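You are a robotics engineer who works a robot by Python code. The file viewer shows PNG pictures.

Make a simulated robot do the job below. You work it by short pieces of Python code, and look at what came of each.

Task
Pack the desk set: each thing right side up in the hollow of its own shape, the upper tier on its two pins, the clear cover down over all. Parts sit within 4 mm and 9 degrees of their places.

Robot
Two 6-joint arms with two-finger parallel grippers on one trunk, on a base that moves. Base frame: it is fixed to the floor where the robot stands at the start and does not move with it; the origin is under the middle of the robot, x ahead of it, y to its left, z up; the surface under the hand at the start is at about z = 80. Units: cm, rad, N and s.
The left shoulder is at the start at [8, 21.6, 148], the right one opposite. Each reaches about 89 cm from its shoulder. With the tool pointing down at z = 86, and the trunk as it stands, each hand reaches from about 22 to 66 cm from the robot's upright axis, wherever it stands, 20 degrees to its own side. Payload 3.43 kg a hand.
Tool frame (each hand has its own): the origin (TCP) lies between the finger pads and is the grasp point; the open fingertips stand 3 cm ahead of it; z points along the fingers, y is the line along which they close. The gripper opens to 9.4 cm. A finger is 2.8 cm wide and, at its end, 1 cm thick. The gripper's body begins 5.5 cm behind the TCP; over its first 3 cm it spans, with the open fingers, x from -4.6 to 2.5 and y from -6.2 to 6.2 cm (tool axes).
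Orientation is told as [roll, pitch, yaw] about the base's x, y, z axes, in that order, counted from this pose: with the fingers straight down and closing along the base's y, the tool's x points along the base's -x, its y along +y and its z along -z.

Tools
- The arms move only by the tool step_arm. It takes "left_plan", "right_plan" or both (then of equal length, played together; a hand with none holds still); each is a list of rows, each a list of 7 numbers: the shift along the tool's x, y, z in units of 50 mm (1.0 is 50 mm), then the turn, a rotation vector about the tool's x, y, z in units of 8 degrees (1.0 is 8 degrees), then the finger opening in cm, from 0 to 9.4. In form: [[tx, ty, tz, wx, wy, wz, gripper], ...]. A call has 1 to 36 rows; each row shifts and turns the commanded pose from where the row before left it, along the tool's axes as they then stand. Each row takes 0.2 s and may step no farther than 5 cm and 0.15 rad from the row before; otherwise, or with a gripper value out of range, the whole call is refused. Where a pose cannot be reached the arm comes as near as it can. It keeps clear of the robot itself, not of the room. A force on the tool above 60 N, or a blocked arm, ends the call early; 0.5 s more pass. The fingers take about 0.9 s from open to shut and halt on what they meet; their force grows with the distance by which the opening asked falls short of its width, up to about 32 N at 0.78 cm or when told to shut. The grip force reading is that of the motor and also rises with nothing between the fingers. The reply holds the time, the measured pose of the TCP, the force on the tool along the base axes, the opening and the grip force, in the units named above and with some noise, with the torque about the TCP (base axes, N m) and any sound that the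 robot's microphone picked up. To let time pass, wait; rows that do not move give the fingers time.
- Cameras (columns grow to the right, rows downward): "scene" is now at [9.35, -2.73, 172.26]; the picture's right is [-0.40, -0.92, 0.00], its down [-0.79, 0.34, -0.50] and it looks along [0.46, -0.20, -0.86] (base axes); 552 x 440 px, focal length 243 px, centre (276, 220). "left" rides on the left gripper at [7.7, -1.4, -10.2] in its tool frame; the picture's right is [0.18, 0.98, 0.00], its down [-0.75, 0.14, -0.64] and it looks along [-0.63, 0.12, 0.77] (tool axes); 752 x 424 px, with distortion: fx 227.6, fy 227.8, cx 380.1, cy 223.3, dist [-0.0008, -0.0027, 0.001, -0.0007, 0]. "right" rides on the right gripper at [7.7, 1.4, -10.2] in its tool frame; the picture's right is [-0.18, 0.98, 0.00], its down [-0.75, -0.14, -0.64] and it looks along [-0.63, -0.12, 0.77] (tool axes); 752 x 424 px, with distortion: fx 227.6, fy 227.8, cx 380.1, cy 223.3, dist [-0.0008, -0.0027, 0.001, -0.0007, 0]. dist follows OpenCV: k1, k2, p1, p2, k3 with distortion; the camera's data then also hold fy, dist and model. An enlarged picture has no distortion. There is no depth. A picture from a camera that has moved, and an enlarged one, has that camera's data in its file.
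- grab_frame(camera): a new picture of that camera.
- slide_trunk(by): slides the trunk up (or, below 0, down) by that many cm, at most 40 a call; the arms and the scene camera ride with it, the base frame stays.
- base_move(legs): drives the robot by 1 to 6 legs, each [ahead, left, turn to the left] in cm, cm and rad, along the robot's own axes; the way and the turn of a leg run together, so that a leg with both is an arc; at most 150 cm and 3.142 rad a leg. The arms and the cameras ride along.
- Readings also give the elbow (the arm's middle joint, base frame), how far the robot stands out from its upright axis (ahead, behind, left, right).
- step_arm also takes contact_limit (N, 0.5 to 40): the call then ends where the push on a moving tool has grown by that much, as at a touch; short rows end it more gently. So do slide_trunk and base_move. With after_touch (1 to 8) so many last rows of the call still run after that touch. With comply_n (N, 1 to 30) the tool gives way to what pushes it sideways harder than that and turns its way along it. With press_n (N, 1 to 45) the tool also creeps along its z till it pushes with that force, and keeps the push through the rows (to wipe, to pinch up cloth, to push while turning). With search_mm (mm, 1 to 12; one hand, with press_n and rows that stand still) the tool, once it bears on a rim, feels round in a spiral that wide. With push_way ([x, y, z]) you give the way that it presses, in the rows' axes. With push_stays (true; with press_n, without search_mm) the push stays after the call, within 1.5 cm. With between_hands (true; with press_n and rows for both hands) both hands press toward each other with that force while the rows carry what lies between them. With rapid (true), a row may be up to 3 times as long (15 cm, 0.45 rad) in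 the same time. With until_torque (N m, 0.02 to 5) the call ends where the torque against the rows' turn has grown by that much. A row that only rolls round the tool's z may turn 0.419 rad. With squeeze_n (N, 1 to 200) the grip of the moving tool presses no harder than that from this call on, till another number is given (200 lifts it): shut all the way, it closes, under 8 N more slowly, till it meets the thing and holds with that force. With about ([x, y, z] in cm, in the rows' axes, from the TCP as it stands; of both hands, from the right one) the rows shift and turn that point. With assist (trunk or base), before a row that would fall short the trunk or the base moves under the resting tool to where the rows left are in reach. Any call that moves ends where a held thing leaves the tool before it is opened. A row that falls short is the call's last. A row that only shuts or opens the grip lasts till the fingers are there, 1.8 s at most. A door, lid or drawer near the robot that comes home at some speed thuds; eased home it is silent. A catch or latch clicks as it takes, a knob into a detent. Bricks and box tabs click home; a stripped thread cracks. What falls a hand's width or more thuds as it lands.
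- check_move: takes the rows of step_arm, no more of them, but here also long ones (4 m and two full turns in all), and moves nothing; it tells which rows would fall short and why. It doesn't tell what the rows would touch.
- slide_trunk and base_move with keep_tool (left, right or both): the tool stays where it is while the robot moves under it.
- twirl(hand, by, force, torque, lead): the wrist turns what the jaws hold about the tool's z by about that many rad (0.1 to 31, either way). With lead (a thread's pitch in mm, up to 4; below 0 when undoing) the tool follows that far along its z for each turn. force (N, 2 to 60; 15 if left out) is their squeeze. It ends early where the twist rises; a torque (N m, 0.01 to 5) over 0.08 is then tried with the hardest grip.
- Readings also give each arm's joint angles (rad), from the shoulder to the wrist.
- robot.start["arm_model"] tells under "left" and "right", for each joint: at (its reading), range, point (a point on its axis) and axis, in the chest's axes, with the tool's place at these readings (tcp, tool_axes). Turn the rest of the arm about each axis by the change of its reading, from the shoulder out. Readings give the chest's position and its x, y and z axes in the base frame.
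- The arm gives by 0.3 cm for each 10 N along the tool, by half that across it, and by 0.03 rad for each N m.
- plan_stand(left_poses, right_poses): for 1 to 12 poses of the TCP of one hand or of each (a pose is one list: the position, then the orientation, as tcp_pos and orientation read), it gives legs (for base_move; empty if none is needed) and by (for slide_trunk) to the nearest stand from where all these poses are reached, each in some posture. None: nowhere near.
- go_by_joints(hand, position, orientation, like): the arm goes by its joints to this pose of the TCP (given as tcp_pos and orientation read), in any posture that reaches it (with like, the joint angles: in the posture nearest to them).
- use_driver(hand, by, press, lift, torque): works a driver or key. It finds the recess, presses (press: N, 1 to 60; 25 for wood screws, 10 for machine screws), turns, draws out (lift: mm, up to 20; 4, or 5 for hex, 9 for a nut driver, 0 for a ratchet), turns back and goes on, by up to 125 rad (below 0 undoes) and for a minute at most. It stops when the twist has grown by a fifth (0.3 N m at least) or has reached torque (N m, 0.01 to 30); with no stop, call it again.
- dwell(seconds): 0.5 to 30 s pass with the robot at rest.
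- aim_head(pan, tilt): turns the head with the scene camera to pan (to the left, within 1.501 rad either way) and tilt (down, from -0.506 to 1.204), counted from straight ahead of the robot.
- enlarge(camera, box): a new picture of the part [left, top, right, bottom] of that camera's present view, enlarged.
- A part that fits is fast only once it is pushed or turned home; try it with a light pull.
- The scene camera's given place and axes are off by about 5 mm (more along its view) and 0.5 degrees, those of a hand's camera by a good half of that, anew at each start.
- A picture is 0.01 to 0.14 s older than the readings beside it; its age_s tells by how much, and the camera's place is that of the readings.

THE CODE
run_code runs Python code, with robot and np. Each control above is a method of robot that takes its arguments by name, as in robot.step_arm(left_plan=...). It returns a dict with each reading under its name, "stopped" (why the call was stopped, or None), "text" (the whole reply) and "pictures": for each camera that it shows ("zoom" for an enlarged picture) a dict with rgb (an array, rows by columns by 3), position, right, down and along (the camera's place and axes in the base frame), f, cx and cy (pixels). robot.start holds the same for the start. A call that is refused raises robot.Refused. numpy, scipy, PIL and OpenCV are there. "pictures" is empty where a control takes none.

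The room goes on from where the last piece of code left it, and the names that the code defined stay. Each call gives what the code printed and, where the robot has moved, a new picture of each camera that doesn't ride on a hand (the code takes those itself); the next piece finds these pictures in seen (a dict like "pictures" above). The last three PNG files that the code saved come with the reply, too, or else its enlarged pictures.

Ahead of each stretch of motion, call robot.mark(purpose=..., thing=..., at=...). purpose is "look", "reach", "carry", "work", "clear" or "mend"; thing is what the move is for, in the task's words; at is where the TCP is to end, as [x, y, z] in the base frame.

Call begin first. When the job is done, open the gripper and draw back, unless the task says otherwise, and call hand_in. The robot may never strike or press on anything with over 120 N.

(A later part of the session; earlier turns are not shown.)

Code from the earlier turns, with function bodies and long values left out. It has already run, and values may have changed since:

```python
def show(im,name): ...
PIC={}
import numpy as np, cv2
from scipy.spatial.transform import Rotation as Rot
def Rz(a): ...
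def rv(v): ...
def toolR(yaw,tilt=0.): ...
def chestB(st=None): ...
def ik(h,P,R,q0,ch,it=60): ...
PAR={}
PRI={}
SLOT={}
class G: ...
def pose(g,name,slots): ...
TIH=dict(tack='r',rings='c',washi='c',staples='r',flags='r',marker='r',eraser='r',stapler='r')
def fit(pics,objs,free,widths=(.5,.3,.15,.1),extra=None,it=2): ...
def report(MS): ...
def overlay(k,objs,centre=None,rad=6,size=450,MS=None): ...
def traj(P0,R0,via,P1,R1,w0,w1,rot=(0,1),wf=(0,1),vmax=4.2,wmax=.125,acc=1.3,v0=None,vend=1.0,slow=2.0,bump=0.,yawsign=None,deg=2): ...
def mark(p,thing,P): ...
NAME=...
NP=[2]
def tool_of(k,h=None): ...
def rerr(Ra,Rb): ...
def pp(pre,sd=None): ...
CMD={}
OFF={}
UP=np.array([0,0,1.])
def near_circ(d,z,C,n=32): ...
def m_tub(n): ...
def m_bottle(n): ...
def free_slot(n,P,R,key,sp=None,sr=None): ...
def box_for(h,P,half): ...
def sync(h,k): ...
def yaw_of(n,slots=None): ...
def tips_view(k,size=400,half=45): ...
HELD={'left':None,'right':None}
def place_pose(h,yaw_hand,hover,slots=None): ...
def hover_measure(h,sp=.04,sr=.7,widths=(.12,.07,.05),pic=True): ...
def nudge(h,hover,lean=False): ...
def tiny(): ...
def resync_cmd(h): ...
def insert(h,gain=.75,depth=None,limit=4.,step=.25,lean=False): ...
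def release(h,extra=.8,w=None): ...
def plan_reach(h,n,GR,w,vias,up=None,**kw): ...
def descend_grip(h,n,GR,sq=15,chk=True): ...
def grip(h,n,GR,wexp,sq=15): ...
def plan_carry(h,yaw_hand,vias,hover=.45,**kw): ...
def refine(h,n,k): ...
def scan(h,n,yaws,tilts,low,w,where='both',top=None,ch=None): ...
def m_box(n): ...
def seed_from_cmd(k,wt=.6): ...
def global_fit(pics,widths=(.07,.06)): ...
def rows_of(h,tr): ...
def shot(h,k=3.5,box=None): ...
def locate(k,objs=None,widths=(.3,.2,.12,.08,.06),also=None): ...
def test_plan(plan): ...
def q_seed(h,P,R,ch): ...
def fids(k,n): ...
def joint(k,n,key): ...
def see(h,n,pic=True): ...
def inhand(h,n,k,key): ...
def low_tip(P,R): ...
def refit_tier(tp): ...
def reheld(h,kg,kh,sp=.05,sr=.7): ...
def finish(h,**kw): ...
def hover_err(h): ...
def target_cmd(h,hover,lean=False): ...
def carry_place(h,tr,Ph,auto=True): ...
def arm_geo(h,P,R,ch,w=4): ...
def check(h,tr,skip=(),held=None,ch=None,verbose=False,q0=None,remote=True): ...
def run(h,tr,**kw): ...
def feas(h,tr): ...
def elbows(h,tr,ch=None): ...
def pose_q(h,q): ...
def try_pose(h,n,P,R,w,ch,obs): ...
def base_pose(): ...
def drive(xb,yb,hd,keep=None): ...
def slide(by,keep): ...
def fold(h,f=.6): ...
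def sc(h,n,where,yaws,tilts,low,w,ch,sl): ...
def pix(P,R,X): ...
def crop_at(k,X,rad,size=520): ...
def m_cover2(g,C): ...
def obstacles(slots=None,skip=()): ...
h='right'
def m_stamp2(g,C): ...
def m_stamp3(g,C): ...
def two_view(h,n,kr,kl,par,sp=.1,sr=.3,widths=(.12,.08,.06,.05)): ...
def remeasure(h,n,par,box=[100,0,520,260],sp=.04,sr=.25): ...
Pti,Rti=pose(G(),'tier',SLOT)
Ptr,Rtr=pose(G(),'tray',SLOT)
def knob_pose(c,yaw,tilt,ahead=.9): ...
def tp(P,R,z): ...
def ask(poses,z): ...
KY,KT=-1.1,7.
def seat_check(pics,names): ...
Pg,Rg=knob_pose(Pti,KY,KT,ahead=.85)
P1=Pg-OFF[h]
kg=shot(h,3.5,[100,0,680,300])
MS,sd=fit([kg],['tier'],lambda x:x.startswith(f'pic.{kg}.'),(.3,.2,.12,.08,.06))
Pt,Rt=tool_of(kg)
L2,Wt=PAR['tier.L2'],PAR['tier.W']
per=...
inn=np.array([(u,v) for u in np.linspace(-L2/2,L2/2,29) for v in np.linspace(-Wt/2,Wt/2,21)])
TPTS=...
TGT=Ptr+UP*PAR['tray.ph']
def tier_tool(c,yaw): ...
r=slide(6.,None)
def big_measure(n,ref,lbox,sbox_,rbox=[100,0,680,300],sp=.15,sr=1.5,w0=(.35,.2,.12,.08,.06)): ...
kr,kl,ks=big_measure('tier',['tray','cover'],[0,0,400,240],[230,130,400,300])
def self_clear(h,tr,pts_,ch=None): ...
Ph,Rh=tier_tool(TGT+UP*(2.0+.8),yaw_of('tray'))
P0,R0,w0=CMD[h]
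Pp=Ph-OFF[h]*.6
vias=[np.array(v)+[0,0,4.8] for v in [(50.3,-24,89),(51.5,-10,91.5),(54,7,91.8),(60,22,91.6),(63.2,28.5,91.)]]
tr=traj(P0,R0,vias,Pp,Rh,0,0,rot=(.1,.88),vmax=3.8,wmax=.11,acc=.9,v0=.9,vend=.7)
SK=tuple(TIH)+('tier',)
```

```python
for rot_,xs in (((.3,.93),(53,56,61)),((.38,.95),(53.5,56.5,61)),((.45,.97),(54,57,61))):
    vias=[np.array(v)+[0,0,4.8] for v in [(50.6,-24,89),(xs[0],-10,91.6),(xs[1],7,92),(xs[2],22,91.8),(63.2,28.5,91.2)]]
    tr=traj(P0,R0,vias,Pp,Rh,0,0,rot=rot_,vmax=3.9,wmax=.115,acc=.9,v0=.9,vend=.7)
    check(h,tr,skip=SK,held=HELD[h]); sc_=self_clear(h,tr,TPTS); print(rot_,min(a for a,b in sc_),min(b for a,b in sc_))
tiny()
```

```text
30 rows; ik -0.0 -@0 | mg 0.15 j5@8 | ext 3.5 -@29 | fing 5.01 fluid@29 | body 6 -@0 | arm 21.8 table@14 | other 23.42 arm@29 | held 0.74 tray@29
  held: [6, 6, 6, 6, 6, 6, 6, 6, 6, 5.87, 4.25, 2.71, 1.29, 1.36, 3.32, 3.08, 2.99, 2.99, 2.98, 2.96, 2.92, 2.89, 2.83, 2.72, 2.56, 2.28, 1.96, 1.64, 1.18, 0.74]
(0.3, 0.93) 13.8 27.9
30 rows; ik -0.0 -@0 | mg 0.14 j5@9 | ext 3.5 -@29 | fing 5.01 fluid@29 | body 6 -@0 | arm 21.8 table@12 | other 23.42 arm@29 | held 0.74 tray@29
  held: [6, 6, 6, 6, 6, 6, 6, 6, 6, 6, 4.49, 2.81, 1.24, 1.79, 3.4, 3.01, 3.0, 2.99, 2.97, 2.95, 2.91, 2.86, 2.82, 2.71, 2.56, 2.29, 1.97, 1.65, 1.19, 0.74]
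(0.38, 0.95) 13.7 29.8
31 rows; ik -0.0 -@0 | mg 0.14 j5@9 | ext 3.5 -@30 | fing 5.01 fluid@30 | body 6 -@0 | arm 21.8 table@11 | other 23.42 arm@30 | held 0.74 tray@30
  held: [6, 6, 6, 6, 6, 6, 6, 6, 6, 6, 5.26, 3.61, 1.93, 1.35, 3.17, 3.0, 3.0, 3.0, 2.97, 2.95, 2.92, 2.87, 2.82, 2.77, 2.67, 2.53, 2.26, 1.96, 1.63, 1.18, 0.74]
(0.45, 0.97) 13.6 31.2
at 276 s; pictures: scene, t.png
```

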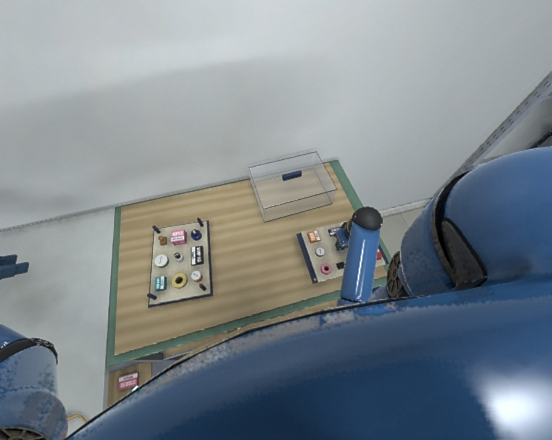

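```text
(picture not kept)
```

```python
best=None
for rot_,xs in (((.38,.95),(51.5,54,60)),((.45,.97),(51.5,54,60)),((.5,.98),(52,54.5,60.5))):
    vias=[np.array(v)+[0,0,4.8] for v in [(50.2,-24,89),(xs[0],-10,91.8),(xs[1],7,92.7),(xs[2],22,92.1),(63.1,28.4,91.2)]]
    tr=traj(P0,R0,vias,Pp,Rh,0,0,rot=rot_,vmax=3.9,wmax=.115,acc=.9,v0=.9,vend=.7)
    check(h,tr,skip=SK,held=HELD[h]); sc_=self_clear(h,tr,TPTS); print(rot_,min(a for a,b in sc_),min(b for a,b in sc_))
    if rot_[0]==.45: best=tr
tiny()
```

```text
30 rows; ik -0.0 -@0 | mg 0.12 j5@10 | ext 3.5 -@29 | fing 5.01 fluid@29 | body 6 -@0 | arm 21.8 table@14 | other 23.42 arm@29 | held 0.74 tray@29
  held: [6, 6, 6, 6, 6, 6, 6, 6, 6, 6, 6, 5.06, 3.48, 3.35, 3.58, 3.58, 3.56, 3.52, 3.48, 3.41, 3.33, 3.24, 3.12, 2.93, 2.69, 2.32, 1.96, 1.63, 1.17, 0.74]
(0.38, 0.95) 13.4 28.2
31 rows; ik -0.0 -@0 | mg 0.12 j5@9 | ext 3.5 -@30 | fing 5.01 fluid@30 | body 6 -@0 | arm 21.9 table@12 | other 23.42 arm@30 | held 0.74 tray@30
  held: [6, 6, 6, 6, 6, 6, 6, 6, 6, 6, 6, 5.34, 4.23, 3.58, 3.59, 3.58, 3.55, 3.51, 3.46, 3.4, 3.34, 3.25, 3.16, 3.03, 2.86, 2.63, 2.28, 1.95, 1.61, 1.16, 0.74]
(0.45, 0.97) 13.1 29.5
31 rows; ik -0.0 -@0 | mg 0.11 j5@10 | ext 3.5 -@30 | fing 5.01 fluid@30 | body 6 -@0 | arm 21.9 table@11 | other 23.42 arm@30 | held 0.74 tray@30
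  held: [6, 6, 6, 6, 6, 6, 6, 6, 6, 6, 6, 4.53, 3.75, 3.6, 3.59, 3.56, 3.52, 3.48, 3.42, 3.37, 3.3, 3.2, 3.13, 3.0, 2.84, 2.62, 2.29, 1.96, 1.62, 1.17, 0.74]
(0.5, 0.98) 13.0 29.8
at 276 s; pictures: scene, t.png
```

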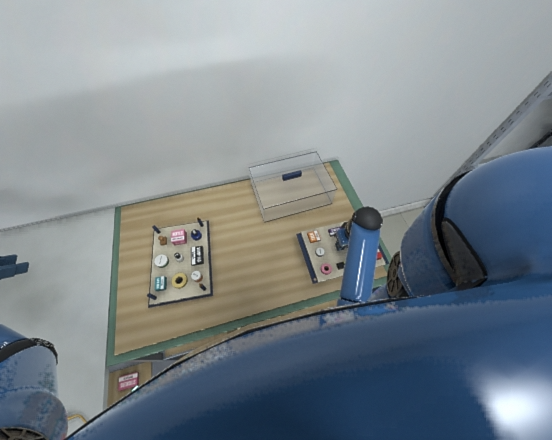

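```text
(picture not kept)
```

```python
tr=best; r=run(h,tr+[tr[-1]]); assert r['stopped'] is None; print(r['right_moment'],r['right_ft_force'])
def pin_report():
    P,R=pose(G(),'tier',SLOT); Pr,Rr=pose(G(),'tray',SLOT); out=[]
    for s in(-1,1):
        hole=P+R@[s*PAR['tier.hu'],PAR['tier.hv'],0]; pin=Pr+Rr@[s*PAR['tray.pu'],-PAR['tray.pv'],PAR['tray.nh']]; out.append(hole-pin); print(' hole - pin tip',np.round(hole-pin,3))
    print(' corners over posts',[round((P+R@[su*13,sv*8.5,0])[2]-Pr[2]-PAR['tray.ph'],2) for su in(-1,1) for sv in(-1,1)],'yaw err',round(yaw_of('tier')-yaw_of('tray'),2),'centre',np.round((P-Pr)[:2],3))
    return out
kr,kl,ks=big_measure('tier',['tray'],[0,0,400,260],[110,170,290,330],sp=.3,w0=(.45,.3,.2,.12,.08,.06)); pin_report()
show(overlay(kl,['tier','tray'],None,size=1500),'a.png'); show(overlay(ks,['tier','tray'],None,size=1200),'b.png')
```

```text
t=282.2 stopped=None tcp=[63.49 28.83 94.68] cmd=[63.55 29.04 94.5 ] yt=[84.88  7.22] F=[-0.5, 0.2, -2.5] w=2.67 g=32.1 chest=144.01
   ["right joints allow a turn about the tool's z of: [3.665, -2.269]"]
[-0.02, 0.03, -0.02] [-0.5, 0.2, -2.5]
l109:tray 149/161 0.16
s110:tray 149/149 0.13
r108:tier 135/149 0.16; r108:tray 5/5 0.13; l109:tier 237/246 0.08; l109:tray 153/167 0.17; s110:tier 135/135 0.10; s110:tray 153/154 0.14
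 slip(tool) [-0.002  0.001  0.003] [ 0.    0.04 -0.01]  lean [-0.26  0.11] pos [63.62 28.96 89.74] yaw -5.02
actual [63.6  28.88 94.52] [84.88  7.12] act-cmd [ 0.057 -0.165  0.028] [-0.06 -0.26 -0.09]
 hole - pin tip [ 0.081 -0.055  0.83 ]
 hole - pin tip [ 0.109 -0.094  0.954]
 corners over posts [np.float64(2.84), np.float64(2.82), np.float64(2.97), np.float64(2.94)] yaw err -0.08 centre [ 0.108 -0.064]
at 282 s; pictures: scene, a.png, b.png
```

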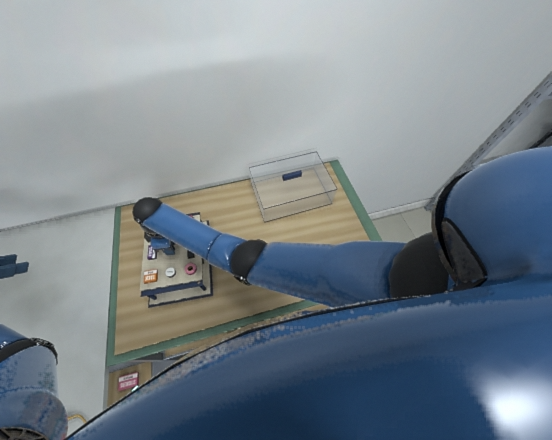

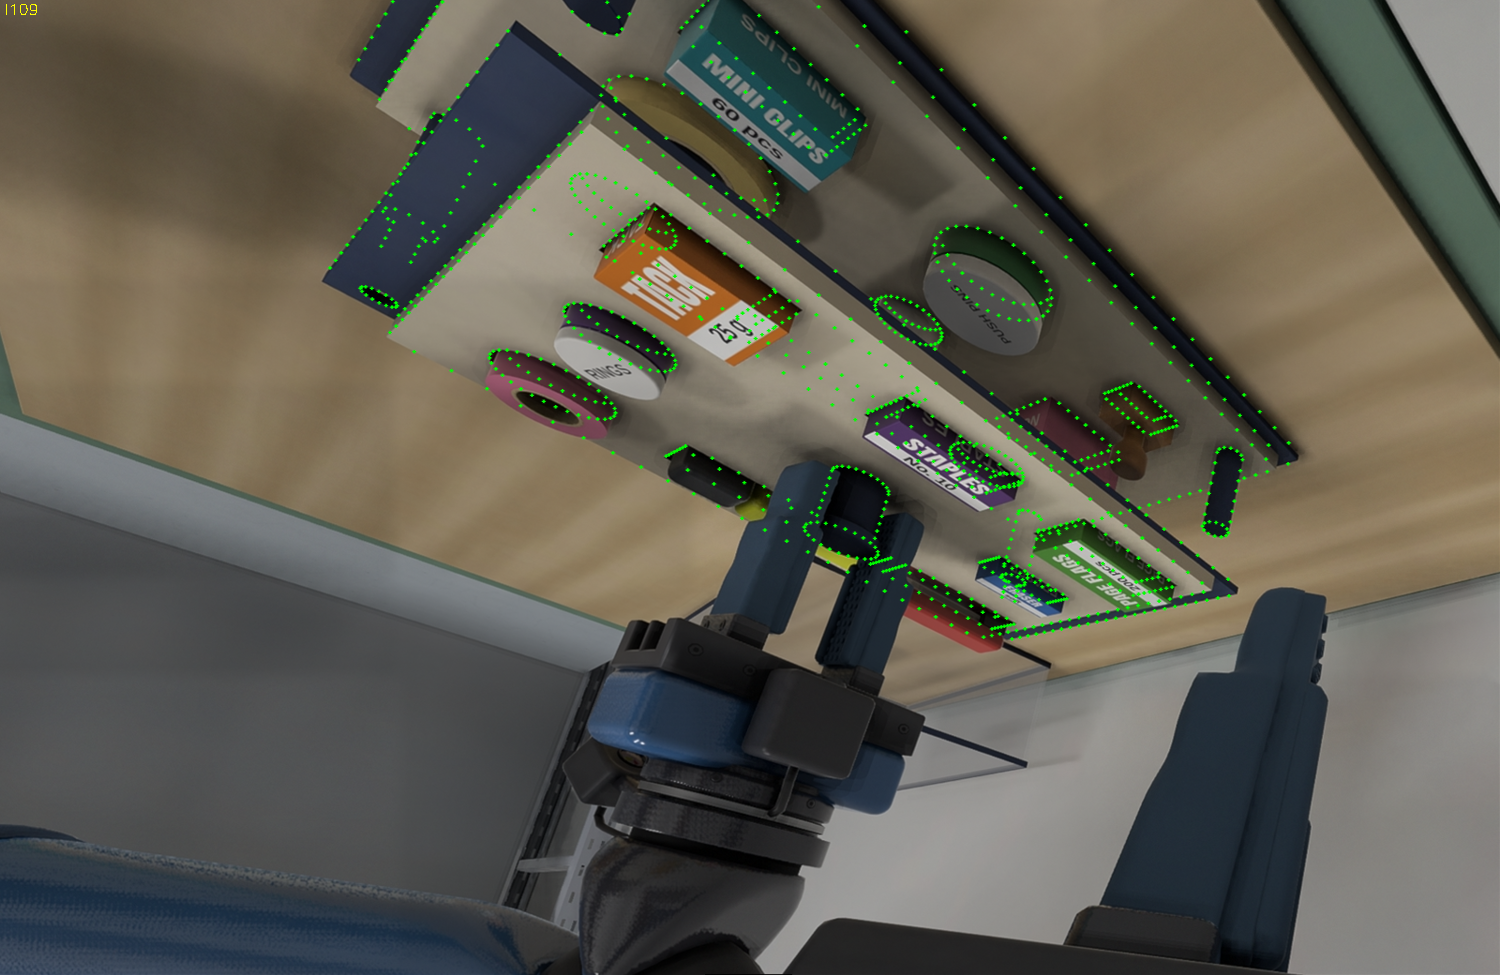

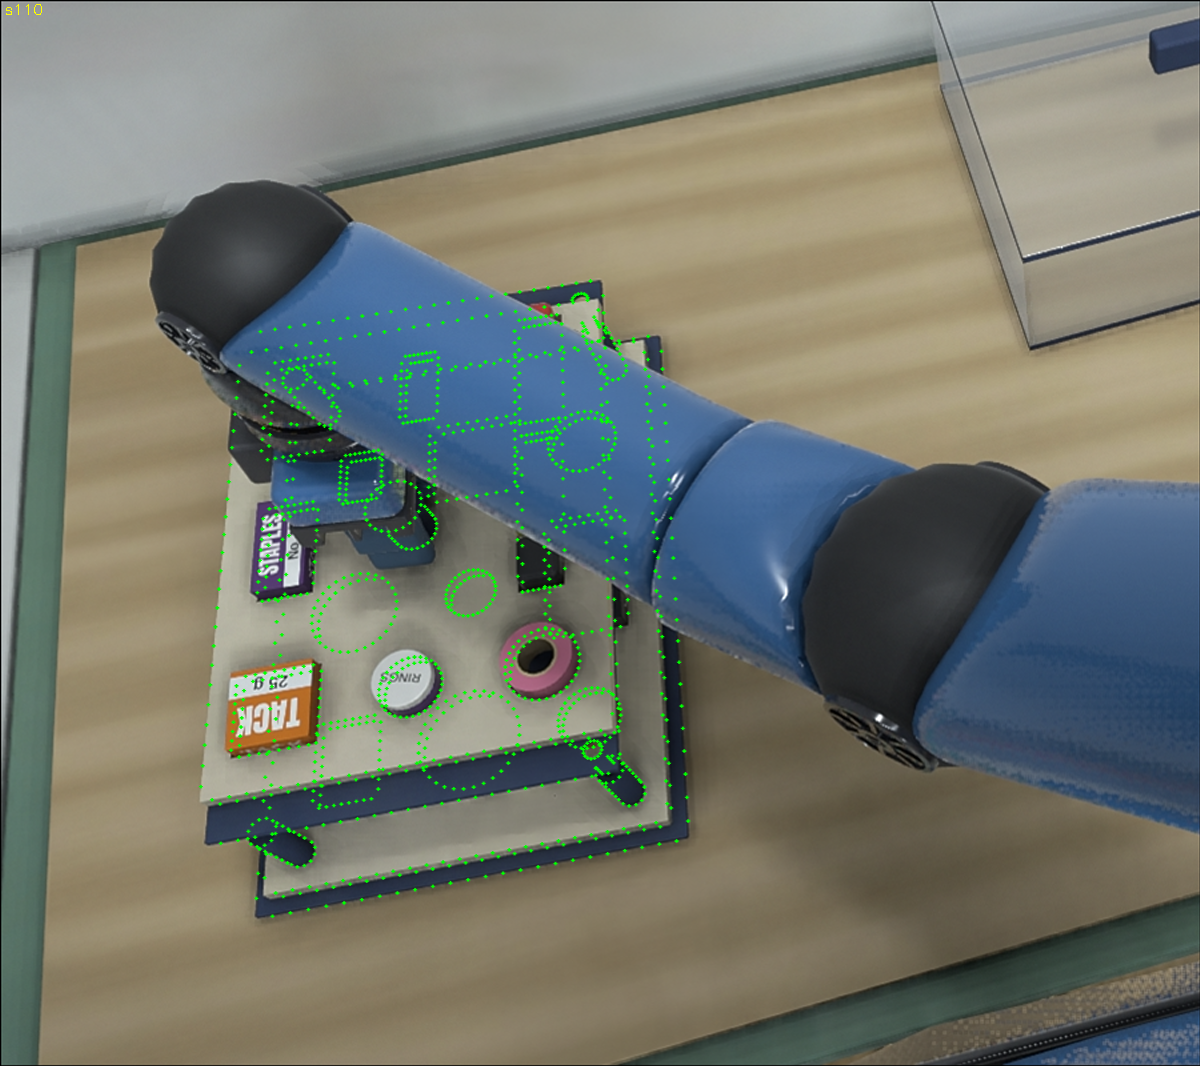

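```python
def big_target(n,c,yaw,g_=1.,glean=1.):
    """command that brings the held part's origin to c, level, at yaw"""
    P,R=pose(G(),n,SLOT); P0,R0,w=CMD[h]; dR=Rz(np.radians(yaw))@R.T; v=Rot.from_matrix(dR).as_rotvec()*[glean,glean,g_]; dR=rv(v)
    Pt=P0+OFF[h]; d=c-(Pt+dR@(P-Pt)); return P0+d*[g_,g_,1],dR@R0
P1,R1=big_target('tier',TGT+UP*1.6,yaw_of('tray'),.9,.8); P0,R0,w0=CMD[h]; dz=P0[2]-P1[2]; print(P1-P0)
r=run(h,[(np.r_[P1[:2],P0[2]-z],R1,w0) for z in (.25,.55,.8,1.05,dz)],contact_limit=3.)
kr,kl,ks=big_measure('tier',['tray'],[0,0,400,260],[120,230,230,325],sp=.2,w0=(.2,.12,.08,.06)); pin_report()
Pr,Rr=pose(G(),'tray',SLOT)
show(np.hstack([overlay(kl,[],Pr+Rr@[-13,-8.5,8],rad=3,size=600),overlay(ks,[],Pr+Rr@[-13,-8.5,8],rad=3,size=600)]),'a.png')
```

```text
[-0.08110732  0.05162986 -1.29322977]
t=283.5 stopped=None tcp=[63.36 28.73 93.2 ] cmd=[63.47 29.09 93.2 ] yt=[84.88  7.22] F=[1.0, -0.2, -3.2] w=2.67 g=31.7 chest=144.01
   ["right joints allow a turn about the tool's z of: [3.665, -2.269]"]
l112:tray 133/139 0.17
s113:tray 137/137 0.13
r111:tier 130/143 0.17; r111:tray 7/7 0.12; l112:tier 218/229 0.08; l112:tray 133/139 0.18; s113:tier 123/123 0.11; s113:tray 131/131 0.12
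 slip(tool) [ 0.001 -0.001  0.   ] [-0.01  0.01  0.  ]  lean [-0.3   0.06] pos [63.51 28.97 88.43] yaw -5.05
actual [63.49 28.89 93.22] [84.85  7.18] act-cmd [ 0.025 -0.203  0.013] [-0.09 -0.52 -0.19]
 hole - pin tip [-0.03  -0.031 -0.495]
 hole - pin tip [-0.003 -0.083 -0.355]
 corners over posts [np.float64(1.52), np.float64(1.51), np.float64(1.66), np.float64(1.65)] yaw err -0.11 centre [ 0.001 -0.047]
at 284 s; pictures: scene, a.png
```

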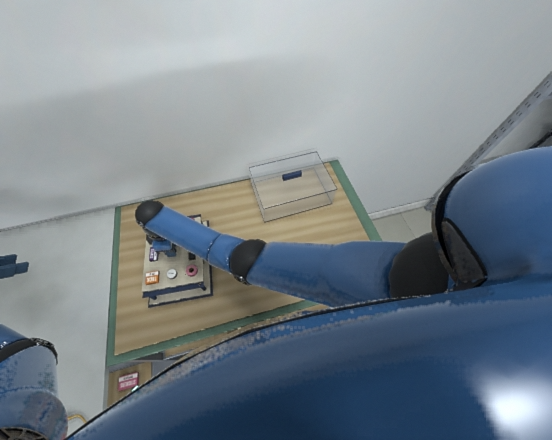

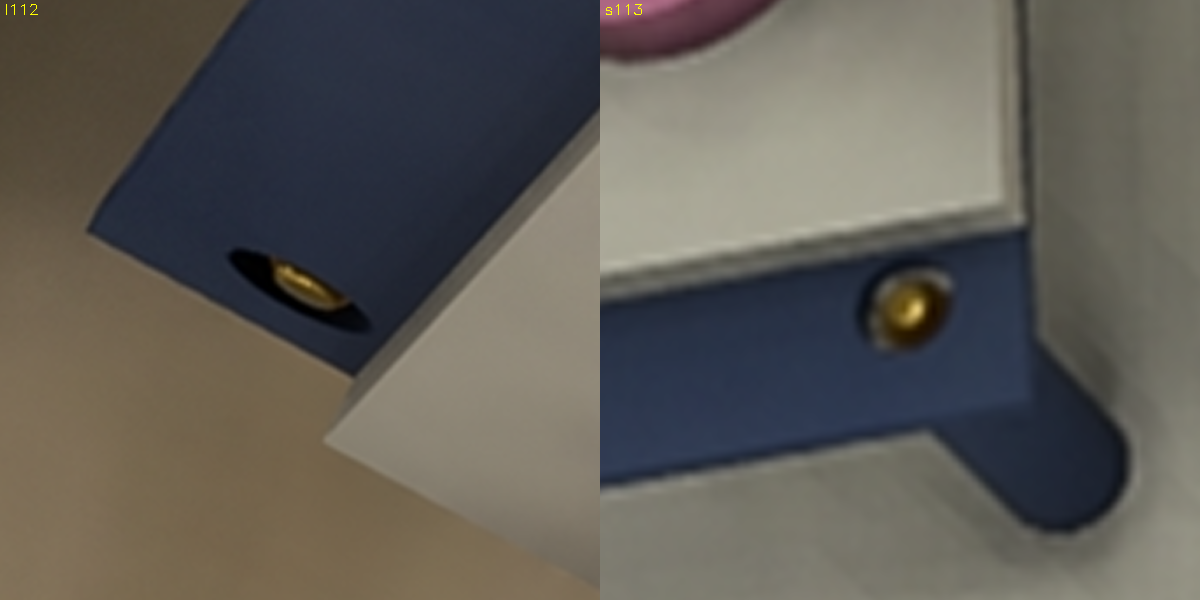

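```python
P0,R0,w0=CMD[h]; P1=P0+[.01,.05,0]
r=run(h,[(P1-UP*z,R0,w0) for z in (.2,.5,.8,1.1,1.35,1.52,1.64)]+[(P1-UP*1.64,R0,w0)]*2,contact_limit=4.); print(r['right_moment'],r.get('right_mean force'))
kr,kl,ks=big_measure('tier',['tray'],[0,0,400,260],[130,195,235,320],sp=.2,w0=(.2,.12,.08,.06)); pin_report()
show(np.hstack([overlay(kl,[],Pr+Rr@[-13,-8.5,7],rad=3,size=500),overlay(kl,[],Pr+Rr@[13,8.5,6],rad=3,size=500),overlay(ks,[],Pr+Rr@[13,-8.5,7],rad=3,size=500)]),'a.png')
```

```text
t=285.9 stopped=stopped in row 9 (right hand): the force on the tool changed by as much as was asked; the commanded pose now lies on the row's line, as far along as the tool got tcp=[63.37 28.84 91.86] cmd=[63.48 29.14 91.56] yt=[85.03  7.33] F=[-0.3, 0.4, -1.4] w=2.67 g=32.1 chest=144.01
   ["right joints allow a turn about the tool's z of: [3.665, -2.269]", "stopped in row 9 (right hand): the force on the tool changed by as much as was asked; the commanded pose now lies on the row's line, as far along as the tool got"]
[-0.04, -0.1, 0.04] [-0.41, 0.7, -0.35]
l115:tray 111/121 0.25
s116:tray 126/126 0.12
r114:tier 139/152 0.18; r114:tray 7/7 0.07; l115:tier 211/225 0.10; l115:tray 114/123 0.29; s116:tier 126/126 0.12; s116:tray 127/127 0.11
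 slip(tool) [ 0.003  0.001 -0.001] [0.01 0.04 0.04]  lean [-0.05 -0.02] pos [63.5  28.98 86.86] yaw -5.01
actual [63.5  28.89 91.64] [84.94  7.26] act-cmd [ 0.026 -0.257  0.081] [ 0.02 -0.26 -0.1 ]
 hole - pin tip [-0.036 -0.038 -2.014]
 hole - pin tip [-0.008 -0.07  -1.992]
 corners over posts [np.float64(-0.0), np.float64(0.01), np.float64(0.02), np.float64(0.03)] yaw err -0.07 centre [-0.011 -0.043]
at 286 s; pictures: scene, a.png
```

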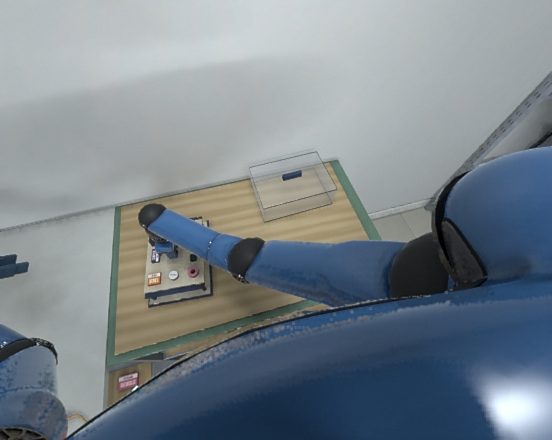

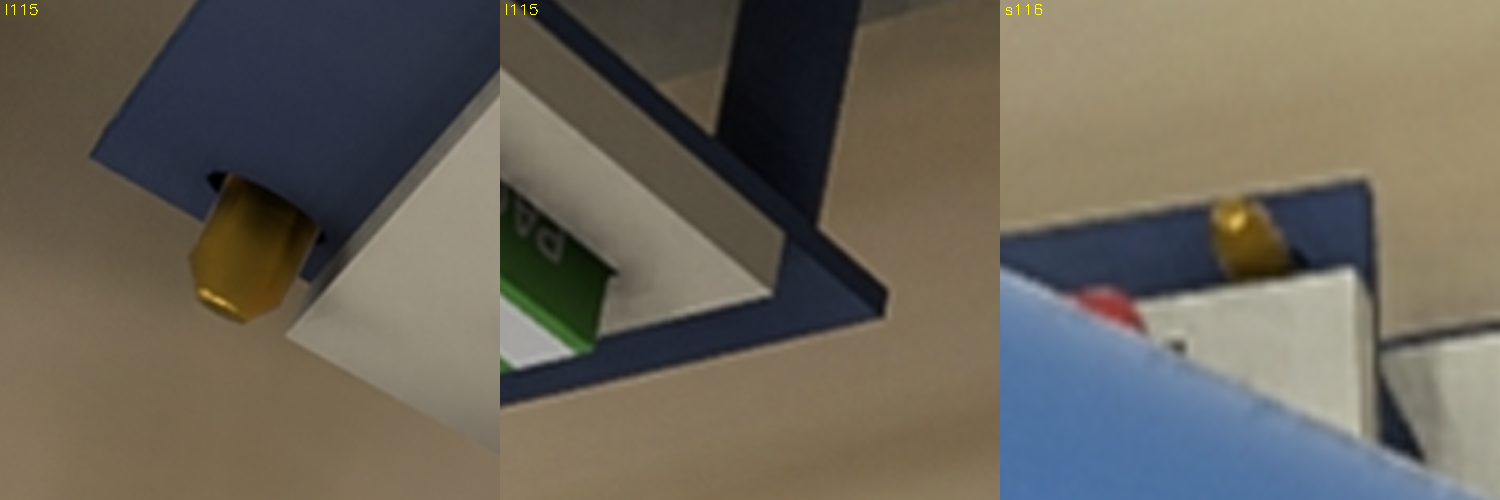

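```python
Pco,Rco=pose(G(),'cover',SLOT); CY=yaw_of('cover')+180; CH=PAR['cover.h']; CT=Ptr+UP*PAR['tray.t']; print(Pco,CY,CT)
def handle_pose(c,yaw,tilt,gap=.3):
    R=toolR(yaw,tilt); t=np.radians(tilt); P=c+UP*(CH+gap+3*np.cos(t)+1.4*abs(np.sin(t)))
    return P-R[:,2]*[1,1,0]*1.9,R
for t in (0,-6,-12):
    print('tilt',t)
    print('  pick 144   ',tp(*handle_pose(Pco,CY,t),144)); print('  pre 144    ',tp(*handle_pose(Pco+UP*3.5,CY,t),144))
    for c,yw in (((82,-15,92.6),CY),((78,0,92.6),CY+10),((72,15,92.6),CY+45),((63.5,29,92.6),CY+82.8)): print('  mid 150.5  ',c,tp(*handle_pose(np.array(c),yw,t),150.5))
    print('  place 150.5',tp(*handle_pose(CT,CY+82.8,t),150.5)); print('  place 144.5',tp(*handle_pose(CT,CY+82.8,t),144.5))
```

```text
[ 82.46599908 -20.30299344  80.85722229] 92.26216693274213 [63.51085429 29.02018888 81.34775362]
tilt 0
  pick 144    OK ext 65.9 mg 0.48(j5) ch 1.17 elb [51, -18, 120]
  pre 144     OK ext 64.5 mg 0.36(j5) ch 1.18 elb [51, -18, 120]
  mid 150.5   (82, -15, 92.6) OK ext 63.2 mg 0.28(j5) ch 1.09 elb [50, -15, 126]
  mid 150.5   (78, 0, 92.6) OK ext 61.5 mg 0.22(j5) ch 0.83 elb [47, -9, 124]
  mid 150.5   (72, 15, 92.6) OK ext 62.1 mg 0.24(j5) ch 0.55 elb [45, -2, 125]
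  mid 150.5   (63.5, 29, 92.6) OK ext 64.4 mg 0.32(j5) ch 0.25 elb [42, 5, 127]
  place 150.5 NO ext 68.3 mg 0.36(j3) ch 0.24 elb [45, 9, 134]
  place 144.5 OK ext 66.5 mg 0.51(j5) ch 0.25 elb [42, 6, 122]
tilt -6
  pick 144    OK ext 65.7 mg 0.48(j5) ch 1.14 elb [51, -17, 120]
  pre 144     OK ext 64.2 mg 0.36(j5) ch 1.14 elb [50, -17, 120]
  mid 150.5   (82, -15, 92.6) OK ext 63.2 mg 0.28(j5) ch 1.05 elb [50, -14, 126]
  mid 150.5   (78, 0, 92.6) OK ext 61.7 mg 0.22(j5) ch 0.79 elb [47, -8, 124]
  mid 150.5   (72, 15, 92.6) OK ext 61.5 mg 0.25(j5) ch 0.51 elb [44, -1, 124]
  mid 150.5   (63.5, 29, 92.6) OK ext 63.1 mg 0.34(j5) ch 0.23 elb [41, 5, 126]
  place 150.5 OK ext 68.1 mg 0.37(j3) ch 0.21 elb [42, 7, 129]
  place 144.5 OK ext 65.3 mg 0.51(j5) ch 0.23 elb [41, 5, 120]
tilt -12
  pick 144    OK ext 65.7 mg 0.48(j5) ch 1.10 elb [51, -16, 120]
  pre 144     OK ext 64.2 mg 0.36(j5) ch 1.10 elb [50, -16, 120]
  mid 150.5   (82, -15, 92.6) OK ext 63.3 mg 0.28(j5) ch 1.01 elb [50, -13, 126]
  mid 150.5   (78, 0, 92.6) OK ext 62.0 mg 0.22(j5) ch 0.75 elb [47, -7, 124]
  mid 150.5   (72, 15, 92.6) OK ext 61.2 mg 0.26(j5) ch 0.47 elb [43, -1, 124]
  mid 150.5   (63.5, 29, 92.6) OK ext 62.0 mg 0.36(j5) ch 0.21 elb [39, 4, 124]
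  place 150.5 OK ext 67.1 mg 0.57(j3) ch 0.20 elb [40, 6, 126]
  place 144.5 OK ext 64.2 mg 0.52(j5) ch 0.21 elb [39, 4, 118]
at 286 s; pictures: none, as the robot has not moved
```

```python
P0,R0,w0=CMD[h]; CMD[h]=(P0+UP*.06,R0,w0)
mark('clear',NAME['tier'],P0); r=run(h,[(CMD[h][0],R0,3.5)]); HELD[h]=None
P,R=pose(G(),'tier',SLOT); SLOT['tier']=free_slot('tier',np.r_[P[:2],TGT[2]],Rz(np.radians(yaw_of('tier'))),'tier@on',.1,.3)
CTILT=-5.; Pg,Rg=handle_pose(Pco,CY,CTILT); P0,R0,w0=CMD[h]; Pp=Pg+UP*3.4-OFF[h]*.8
tr=traj(P0,R0,[P0+[0,0,1.5],P0+[.3,-.6,5.2],np.array([71,14,98.5]),np.array([80,-10,100]),Pp+[-.1,1,1.3]],Pp,Rg,w0,3.0,rot=(.2,.85),wf=(.3,.7),vmax=4.6,vend=1.6)
check(h,tr,verbose=True)
```

```text
t=286.9 stopped=None tcp=[63.33 28.77 91.83] cmd=[63.48 29.14 91.62] yt=[85.03  7.33] F=[-0.7, -1.2, -0.2] w=3.45 g=0.0 chest=144.01
   ["right joints allow a turn about the tool's z of: [3.665, -2.269]"]
0 [63.5 28.9 92.4] [85.  7.] 3.5 ik=-0.0- mg=0.61j5 ext=2.5- fing=0.53tier body=6- arm=15.8tier other=23.6arm
1 [63.6 28.7 94.3] [85.  7.] 3.5 ik=-0.0- mg=0.54j5 ext=3.5- fing=0.53tier body=6- arm=17.7tier other=23.7arm
2 [63.9 28.1 95.8] [85.  7.] 3.5 ik=-0.0- mg=0.48j5 ext=4.3- fing=1.81tier body=6- arm=19.2tier other=24-
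3 [64.9 26.  96.8] [85.  7.] 3.5 ik=-0.0- mg=0.42j5 ext=5.4- fing=2.93tier body=6- arm=20.5tier other=24-
4 [66.5 22.8 97.5] [85.  7.] 3.5 ik=-0.0- mg=0.37j5 ext=6.6- fing=4.49stapl body=6- arm=21.9tier other=24-
5 [68.5 18.9 98. ] [85.  7.] 3.5 ik=-0.0- mg=0.32j5 ext=7.5- fing=5.31stapl body=6- arm=22.2wall other=24-
6 [70.2 14.9 98.4] [86.  6.] 3.5 ik=-0.0- mg=0.28j5 ext=8.0- fing=6- body=6- arm=20.4wall other=24-
7 [71.9 11.1 98.7] [87.  4.] 3.4 ik=-0.0- mg=0.24j5 ext=8.3- fing=6- body=6- arm=18.7wall other=24-
8 [73.4  7.2 99. ] [88.  2.] 3.3 ik=-0.0- mg=0.22j5 ext=8.3- fing=6- body=6- arm=17.1wall other=24-
9 [74.9  3.4 99.2] [89.  0.] 3.2 ik=-0.0- mg=0.2j5 ext=8.2- fing=6- body=6- arm=15.6wall other=24-
10 [76.4 -0.5 99.5] [90. -2.] 3.1 ik=-0.0- mg=0.19j5 ext=8.0- fing=5.87cover body=6- arm=14.1wall other=24-
11 [77.8 -4.4 99.7] [91. -3.] 3.0 ik=-0.0- mg=0.2j5 ext=7.6- fing=5.16cover body=6- arm=12.7wall other=24-
12 [79.2 -8.5 99.8] [92. -5.] 3.0 ik=-0.0- mg=0.21j5 ext=7.0- fing=5.2cover body=6- arm=11.3wall other=24-
13 [ 80.6 -12.6  99.9] [92. -5.] 3.0 ik=-0.0- mg=0.24j5 ext=6.2- fing=3.66cover body=6- arm=10.0wall other=24-
14 [ 81.5 -16.   99.8] [92. -5.] 3.0 ik=-0.0- mg=0.27j5 ext=5.4- fing=2.69cover body=6- arm=9.0wall other=24-
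15 [ 82.1 -18.3  99.4] [92. -5.] 3.0 ik=-0.0- mg=0.31j5 ext=4.8- fing=2.29cover body=6- arm=8.5wall other=24-
16 [ 82.4 -19.6  98.9] [92. -5.] 3.0 ik=-0.0- mg=0.34j5 ext=4.2- fing=1.87cover body=6- arm=8.2wall other=24-
17 [ 82.5 -20.2  98.4] [92. -5.] 3.0 ik=-0.0- mg=0.36j5 ext=4.0- fing=1.52cover body=6- arm=8.1wall other=24-
18 rows; ik -0.0 -@0 | mg 0.19 j5@10 | ext 2.5 -@0 | fing 0.53 tier@0 | body 6 -@0 | arm 8.1 wall@17 | other 23.6 arm@0
at 287 s; pictures: scene
```

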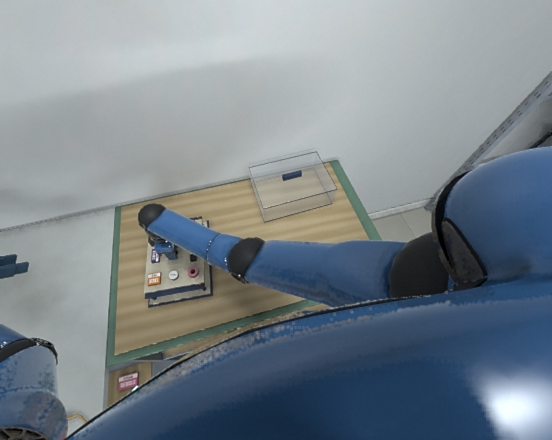

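```python
mark('reach',NAME['cover'],Pg); run(h,tr)
kr=shot(h,3.5,[60,0,700,300]); kl=shot('left',4,[0,0,420,260]); ks=shot('scene',6,[130,195,235,320])
MS,sd=fit([kr],['cover','tray'],lambda x:x.startswith(f'pic.{kr}.'),(.3,.2,.12,.08,.06)); report(MS); sync(h,kr)
MS,sd=fit([kl,ks],['tier','tray'],lambda x:x.startswith('tier@on.') or x.startswith(f'pic.{kl}.') or x.startswith(f'pic.{ks}.'),(.3,.2,.12,.08,.06)); report(MS); pin_report()
seat_check([kl,ks],list(TIH))
show(overlay(kr,['cover','tray','tier'],None,size=1600),'a.png'); show(PIC[kl]['rgb'][::-1,::-1].copy(),'b.png'); show(cv2.resize(PIC[ks]['rgb'],None,fx=1.3,fy=1.3,interpolation=cv2.INTER_CUBIC),'c.png')
```

```text
t=291.0 stopped=None tcp=[ 82.27 -20.45  98.64] cmd=[ 82.44 -19.93  98.29] yt=[91.91 -4.7 ] F=[0.3, -0.1, -0.6] w=3.06 g=0.1 chest=144.01
   ["right joints allow a turn about the tool's z of: [4.538, -1.222]"]
r117:cover 190/213 0.44
actual [ 82.4  -20.32  98.41] [91.95 -4.72] act-cmd [-0.038 -0.386  0.114] [ 0.29 -0.16 -0.32]
l118:tier 263/268 0.10; l118:tray 115/123 0.25; s119:tier 283/283 0.17; s119:tray 173/193 0.11
 hole - pin tip [-0.033 -0.04  -2.006]
 hole - pin tip [-0.005 -0.074 -1.989]
 corners over posts [np.float64(0.01), np.float64(0.01), np.float64(0.02), np.float64(0.02)] yaw err -0.07 centre [-0.008 -0.047]
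tack     dx +0.02 dy -0.06 dz +0.01 lean +0.1 -0.2 yaw +0.5 pts 107 res 0.13
rings    dx +0.01 dy -0.04 dz +0.00 lean +0.0 +0.1 yaw -0.0 pts 82 res 0.12
washi    dx +0.06 dy +0.02 dz +0.00 lean +0.0 +0.1 yaw +0.0 pts 140 res 0.15
staples  dx +0.02 dy +0.00 dz +0.01 lean -0.2 +0.1 yaw +0.0 pts 104 res 0.13
flags    dx +0.06 dy -0.02 dz +0.02 lean +0.4 -0.2 yaw -0.2 pts 106 res 0.11
marker   dx +0.07 dy -0.05 dz -0.04 lean -0.1 +0.1 yaw -0.0 pts 47 res 0.11
eraser   dx -0.07 dy +0.01 dz +0.01 lean +0.5 +0.0 yaw -0.0 pts 108 res 0.23
stapler  dx -0.15 dy -0.10 dz +0.05 lean -0.7 +0.7 yaw -0.4 pts 88 res 0.28
at 291 s; pictures: scene, a.png, b.png, c.png
```

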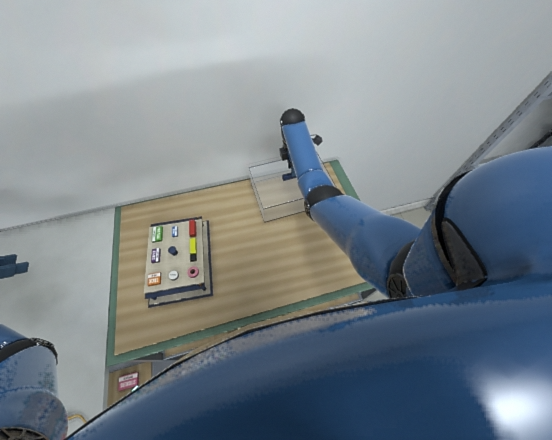

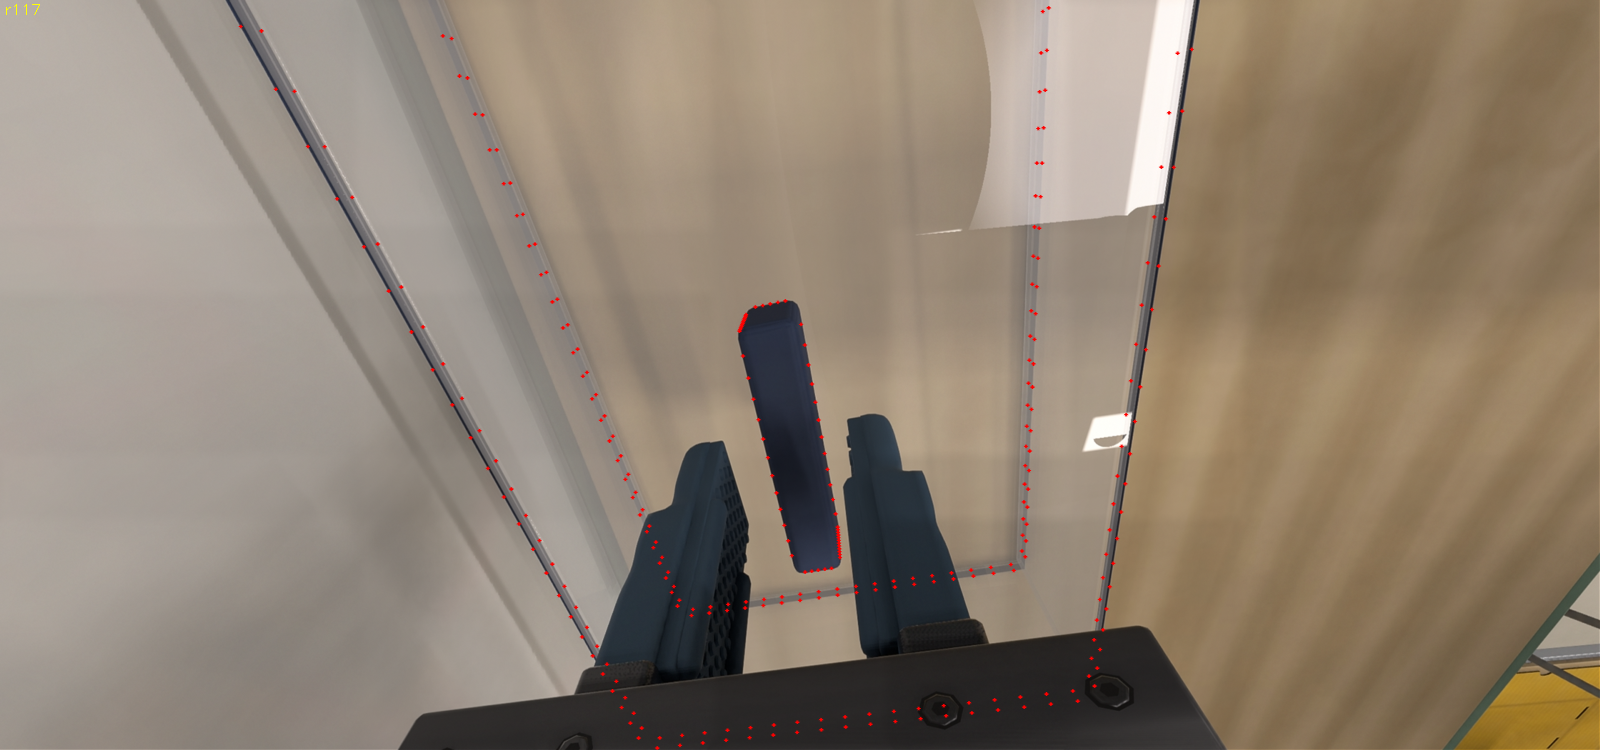

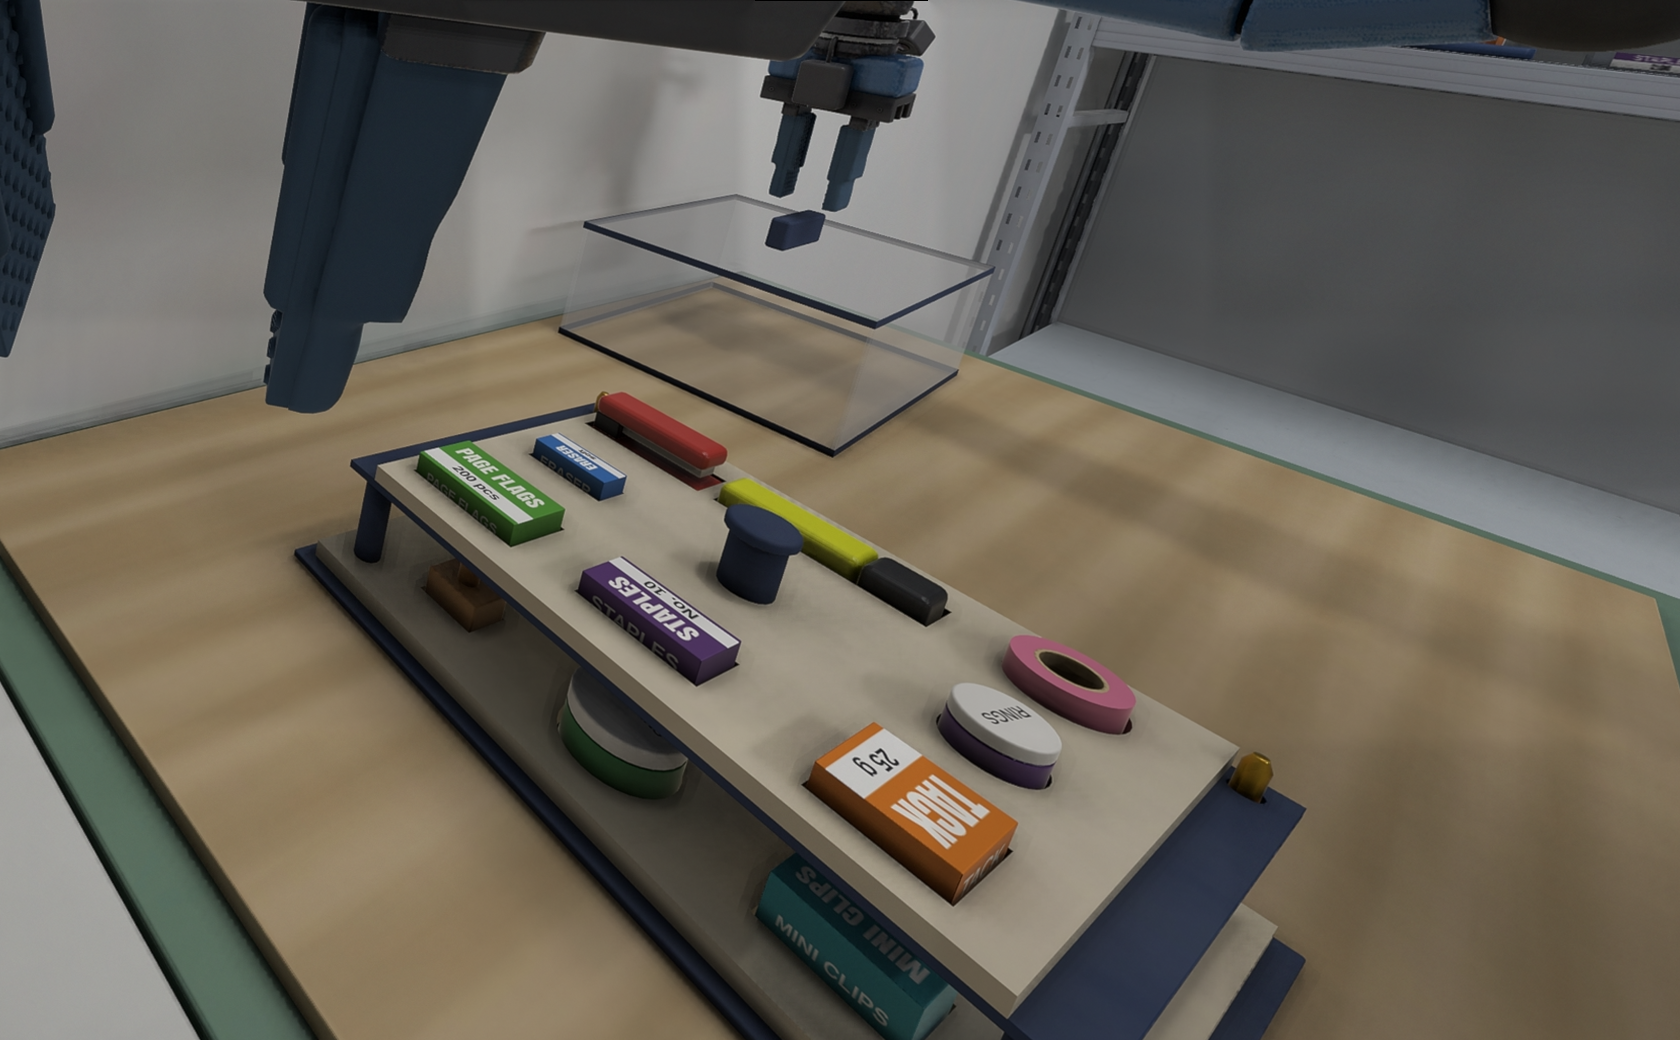

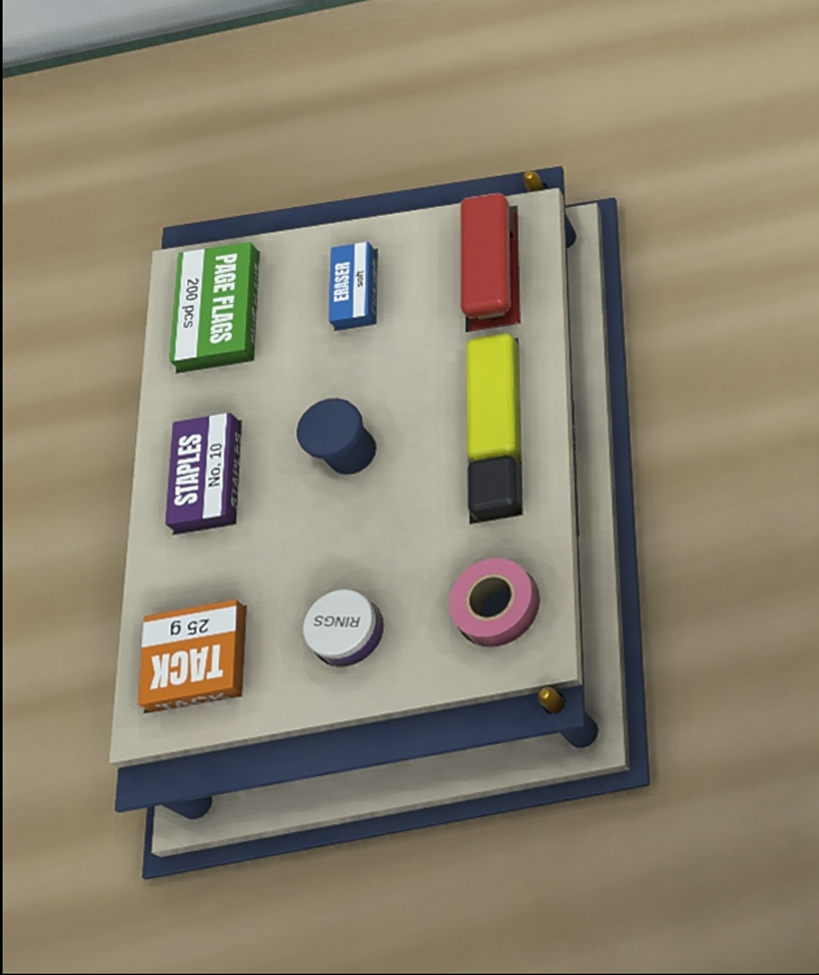

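```python
def refit_multi(k_,objs,tries=10,sp=.08,sr=.25,widths=(.12,.08,.06),seed=0):
    rng=np.random.default_rng(seed); keys=[a for a in PAR if a.startswith(f'pic.{k_}.')]; base={a:PAR[a] for a in keys}; best=None
    for i in range(tries):
        for a in keys: PAR[a]=base[a]+(0 if i==0 else rng.normal()*(PRI[a][1]*.6 if a in PRI and PRI[a] else 0))
        MS,sd=fit([k_],objs,lambda x:x.startswith(f'pic.{k_}.'),widths); r_=np.concatenate([abs(m['r']) for m in MS]); sc_=np.exp(-(r_/.6)**2).sum()
        if best is None or sc_>best[0]: best=(sc_,{a:PAR[a] for a in keys},np.median(r_),len(r_))
    PAR.update(best[1]); print('best',round(best[0],1),round(best[2],2),best[3])
print({a:(round(PAR[a],3),PRI.get(a)) for a in PAR if a.startswith(f'pic.{kr}.')})
refit_multi(kr,['cover'],tries=14); sync(h,kr)
show(overlay(kr,['cover'],None,size=1600),'a.png')
```

```text
{'pic.r117.0': (np.float64(-0.111), (0.0, 0.15)), 'pic.r117.1': (np.float64(0.016), (0.0, 0.15)), 'pic.r117.2': (np.float64(-0.06), (0.0, 0.15)), 'pic.r117.3': (np.float64(0.0), (0.0, 0.002)), 'pic.r117.4': (np.float64(0.002), (0.0, 0.002)), 'pic.r117.5': (np.float64(0.0), (0.0, 0.002))}
best 119.1 0.36 190
actual [ 82.39 -20.32  98.41] [91.96 -4.72] act-cmd [-0.047 -0.388  0.115] [ 0.29 -0.18 -0.3 ]
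at 291 s; pictures: a.png
```

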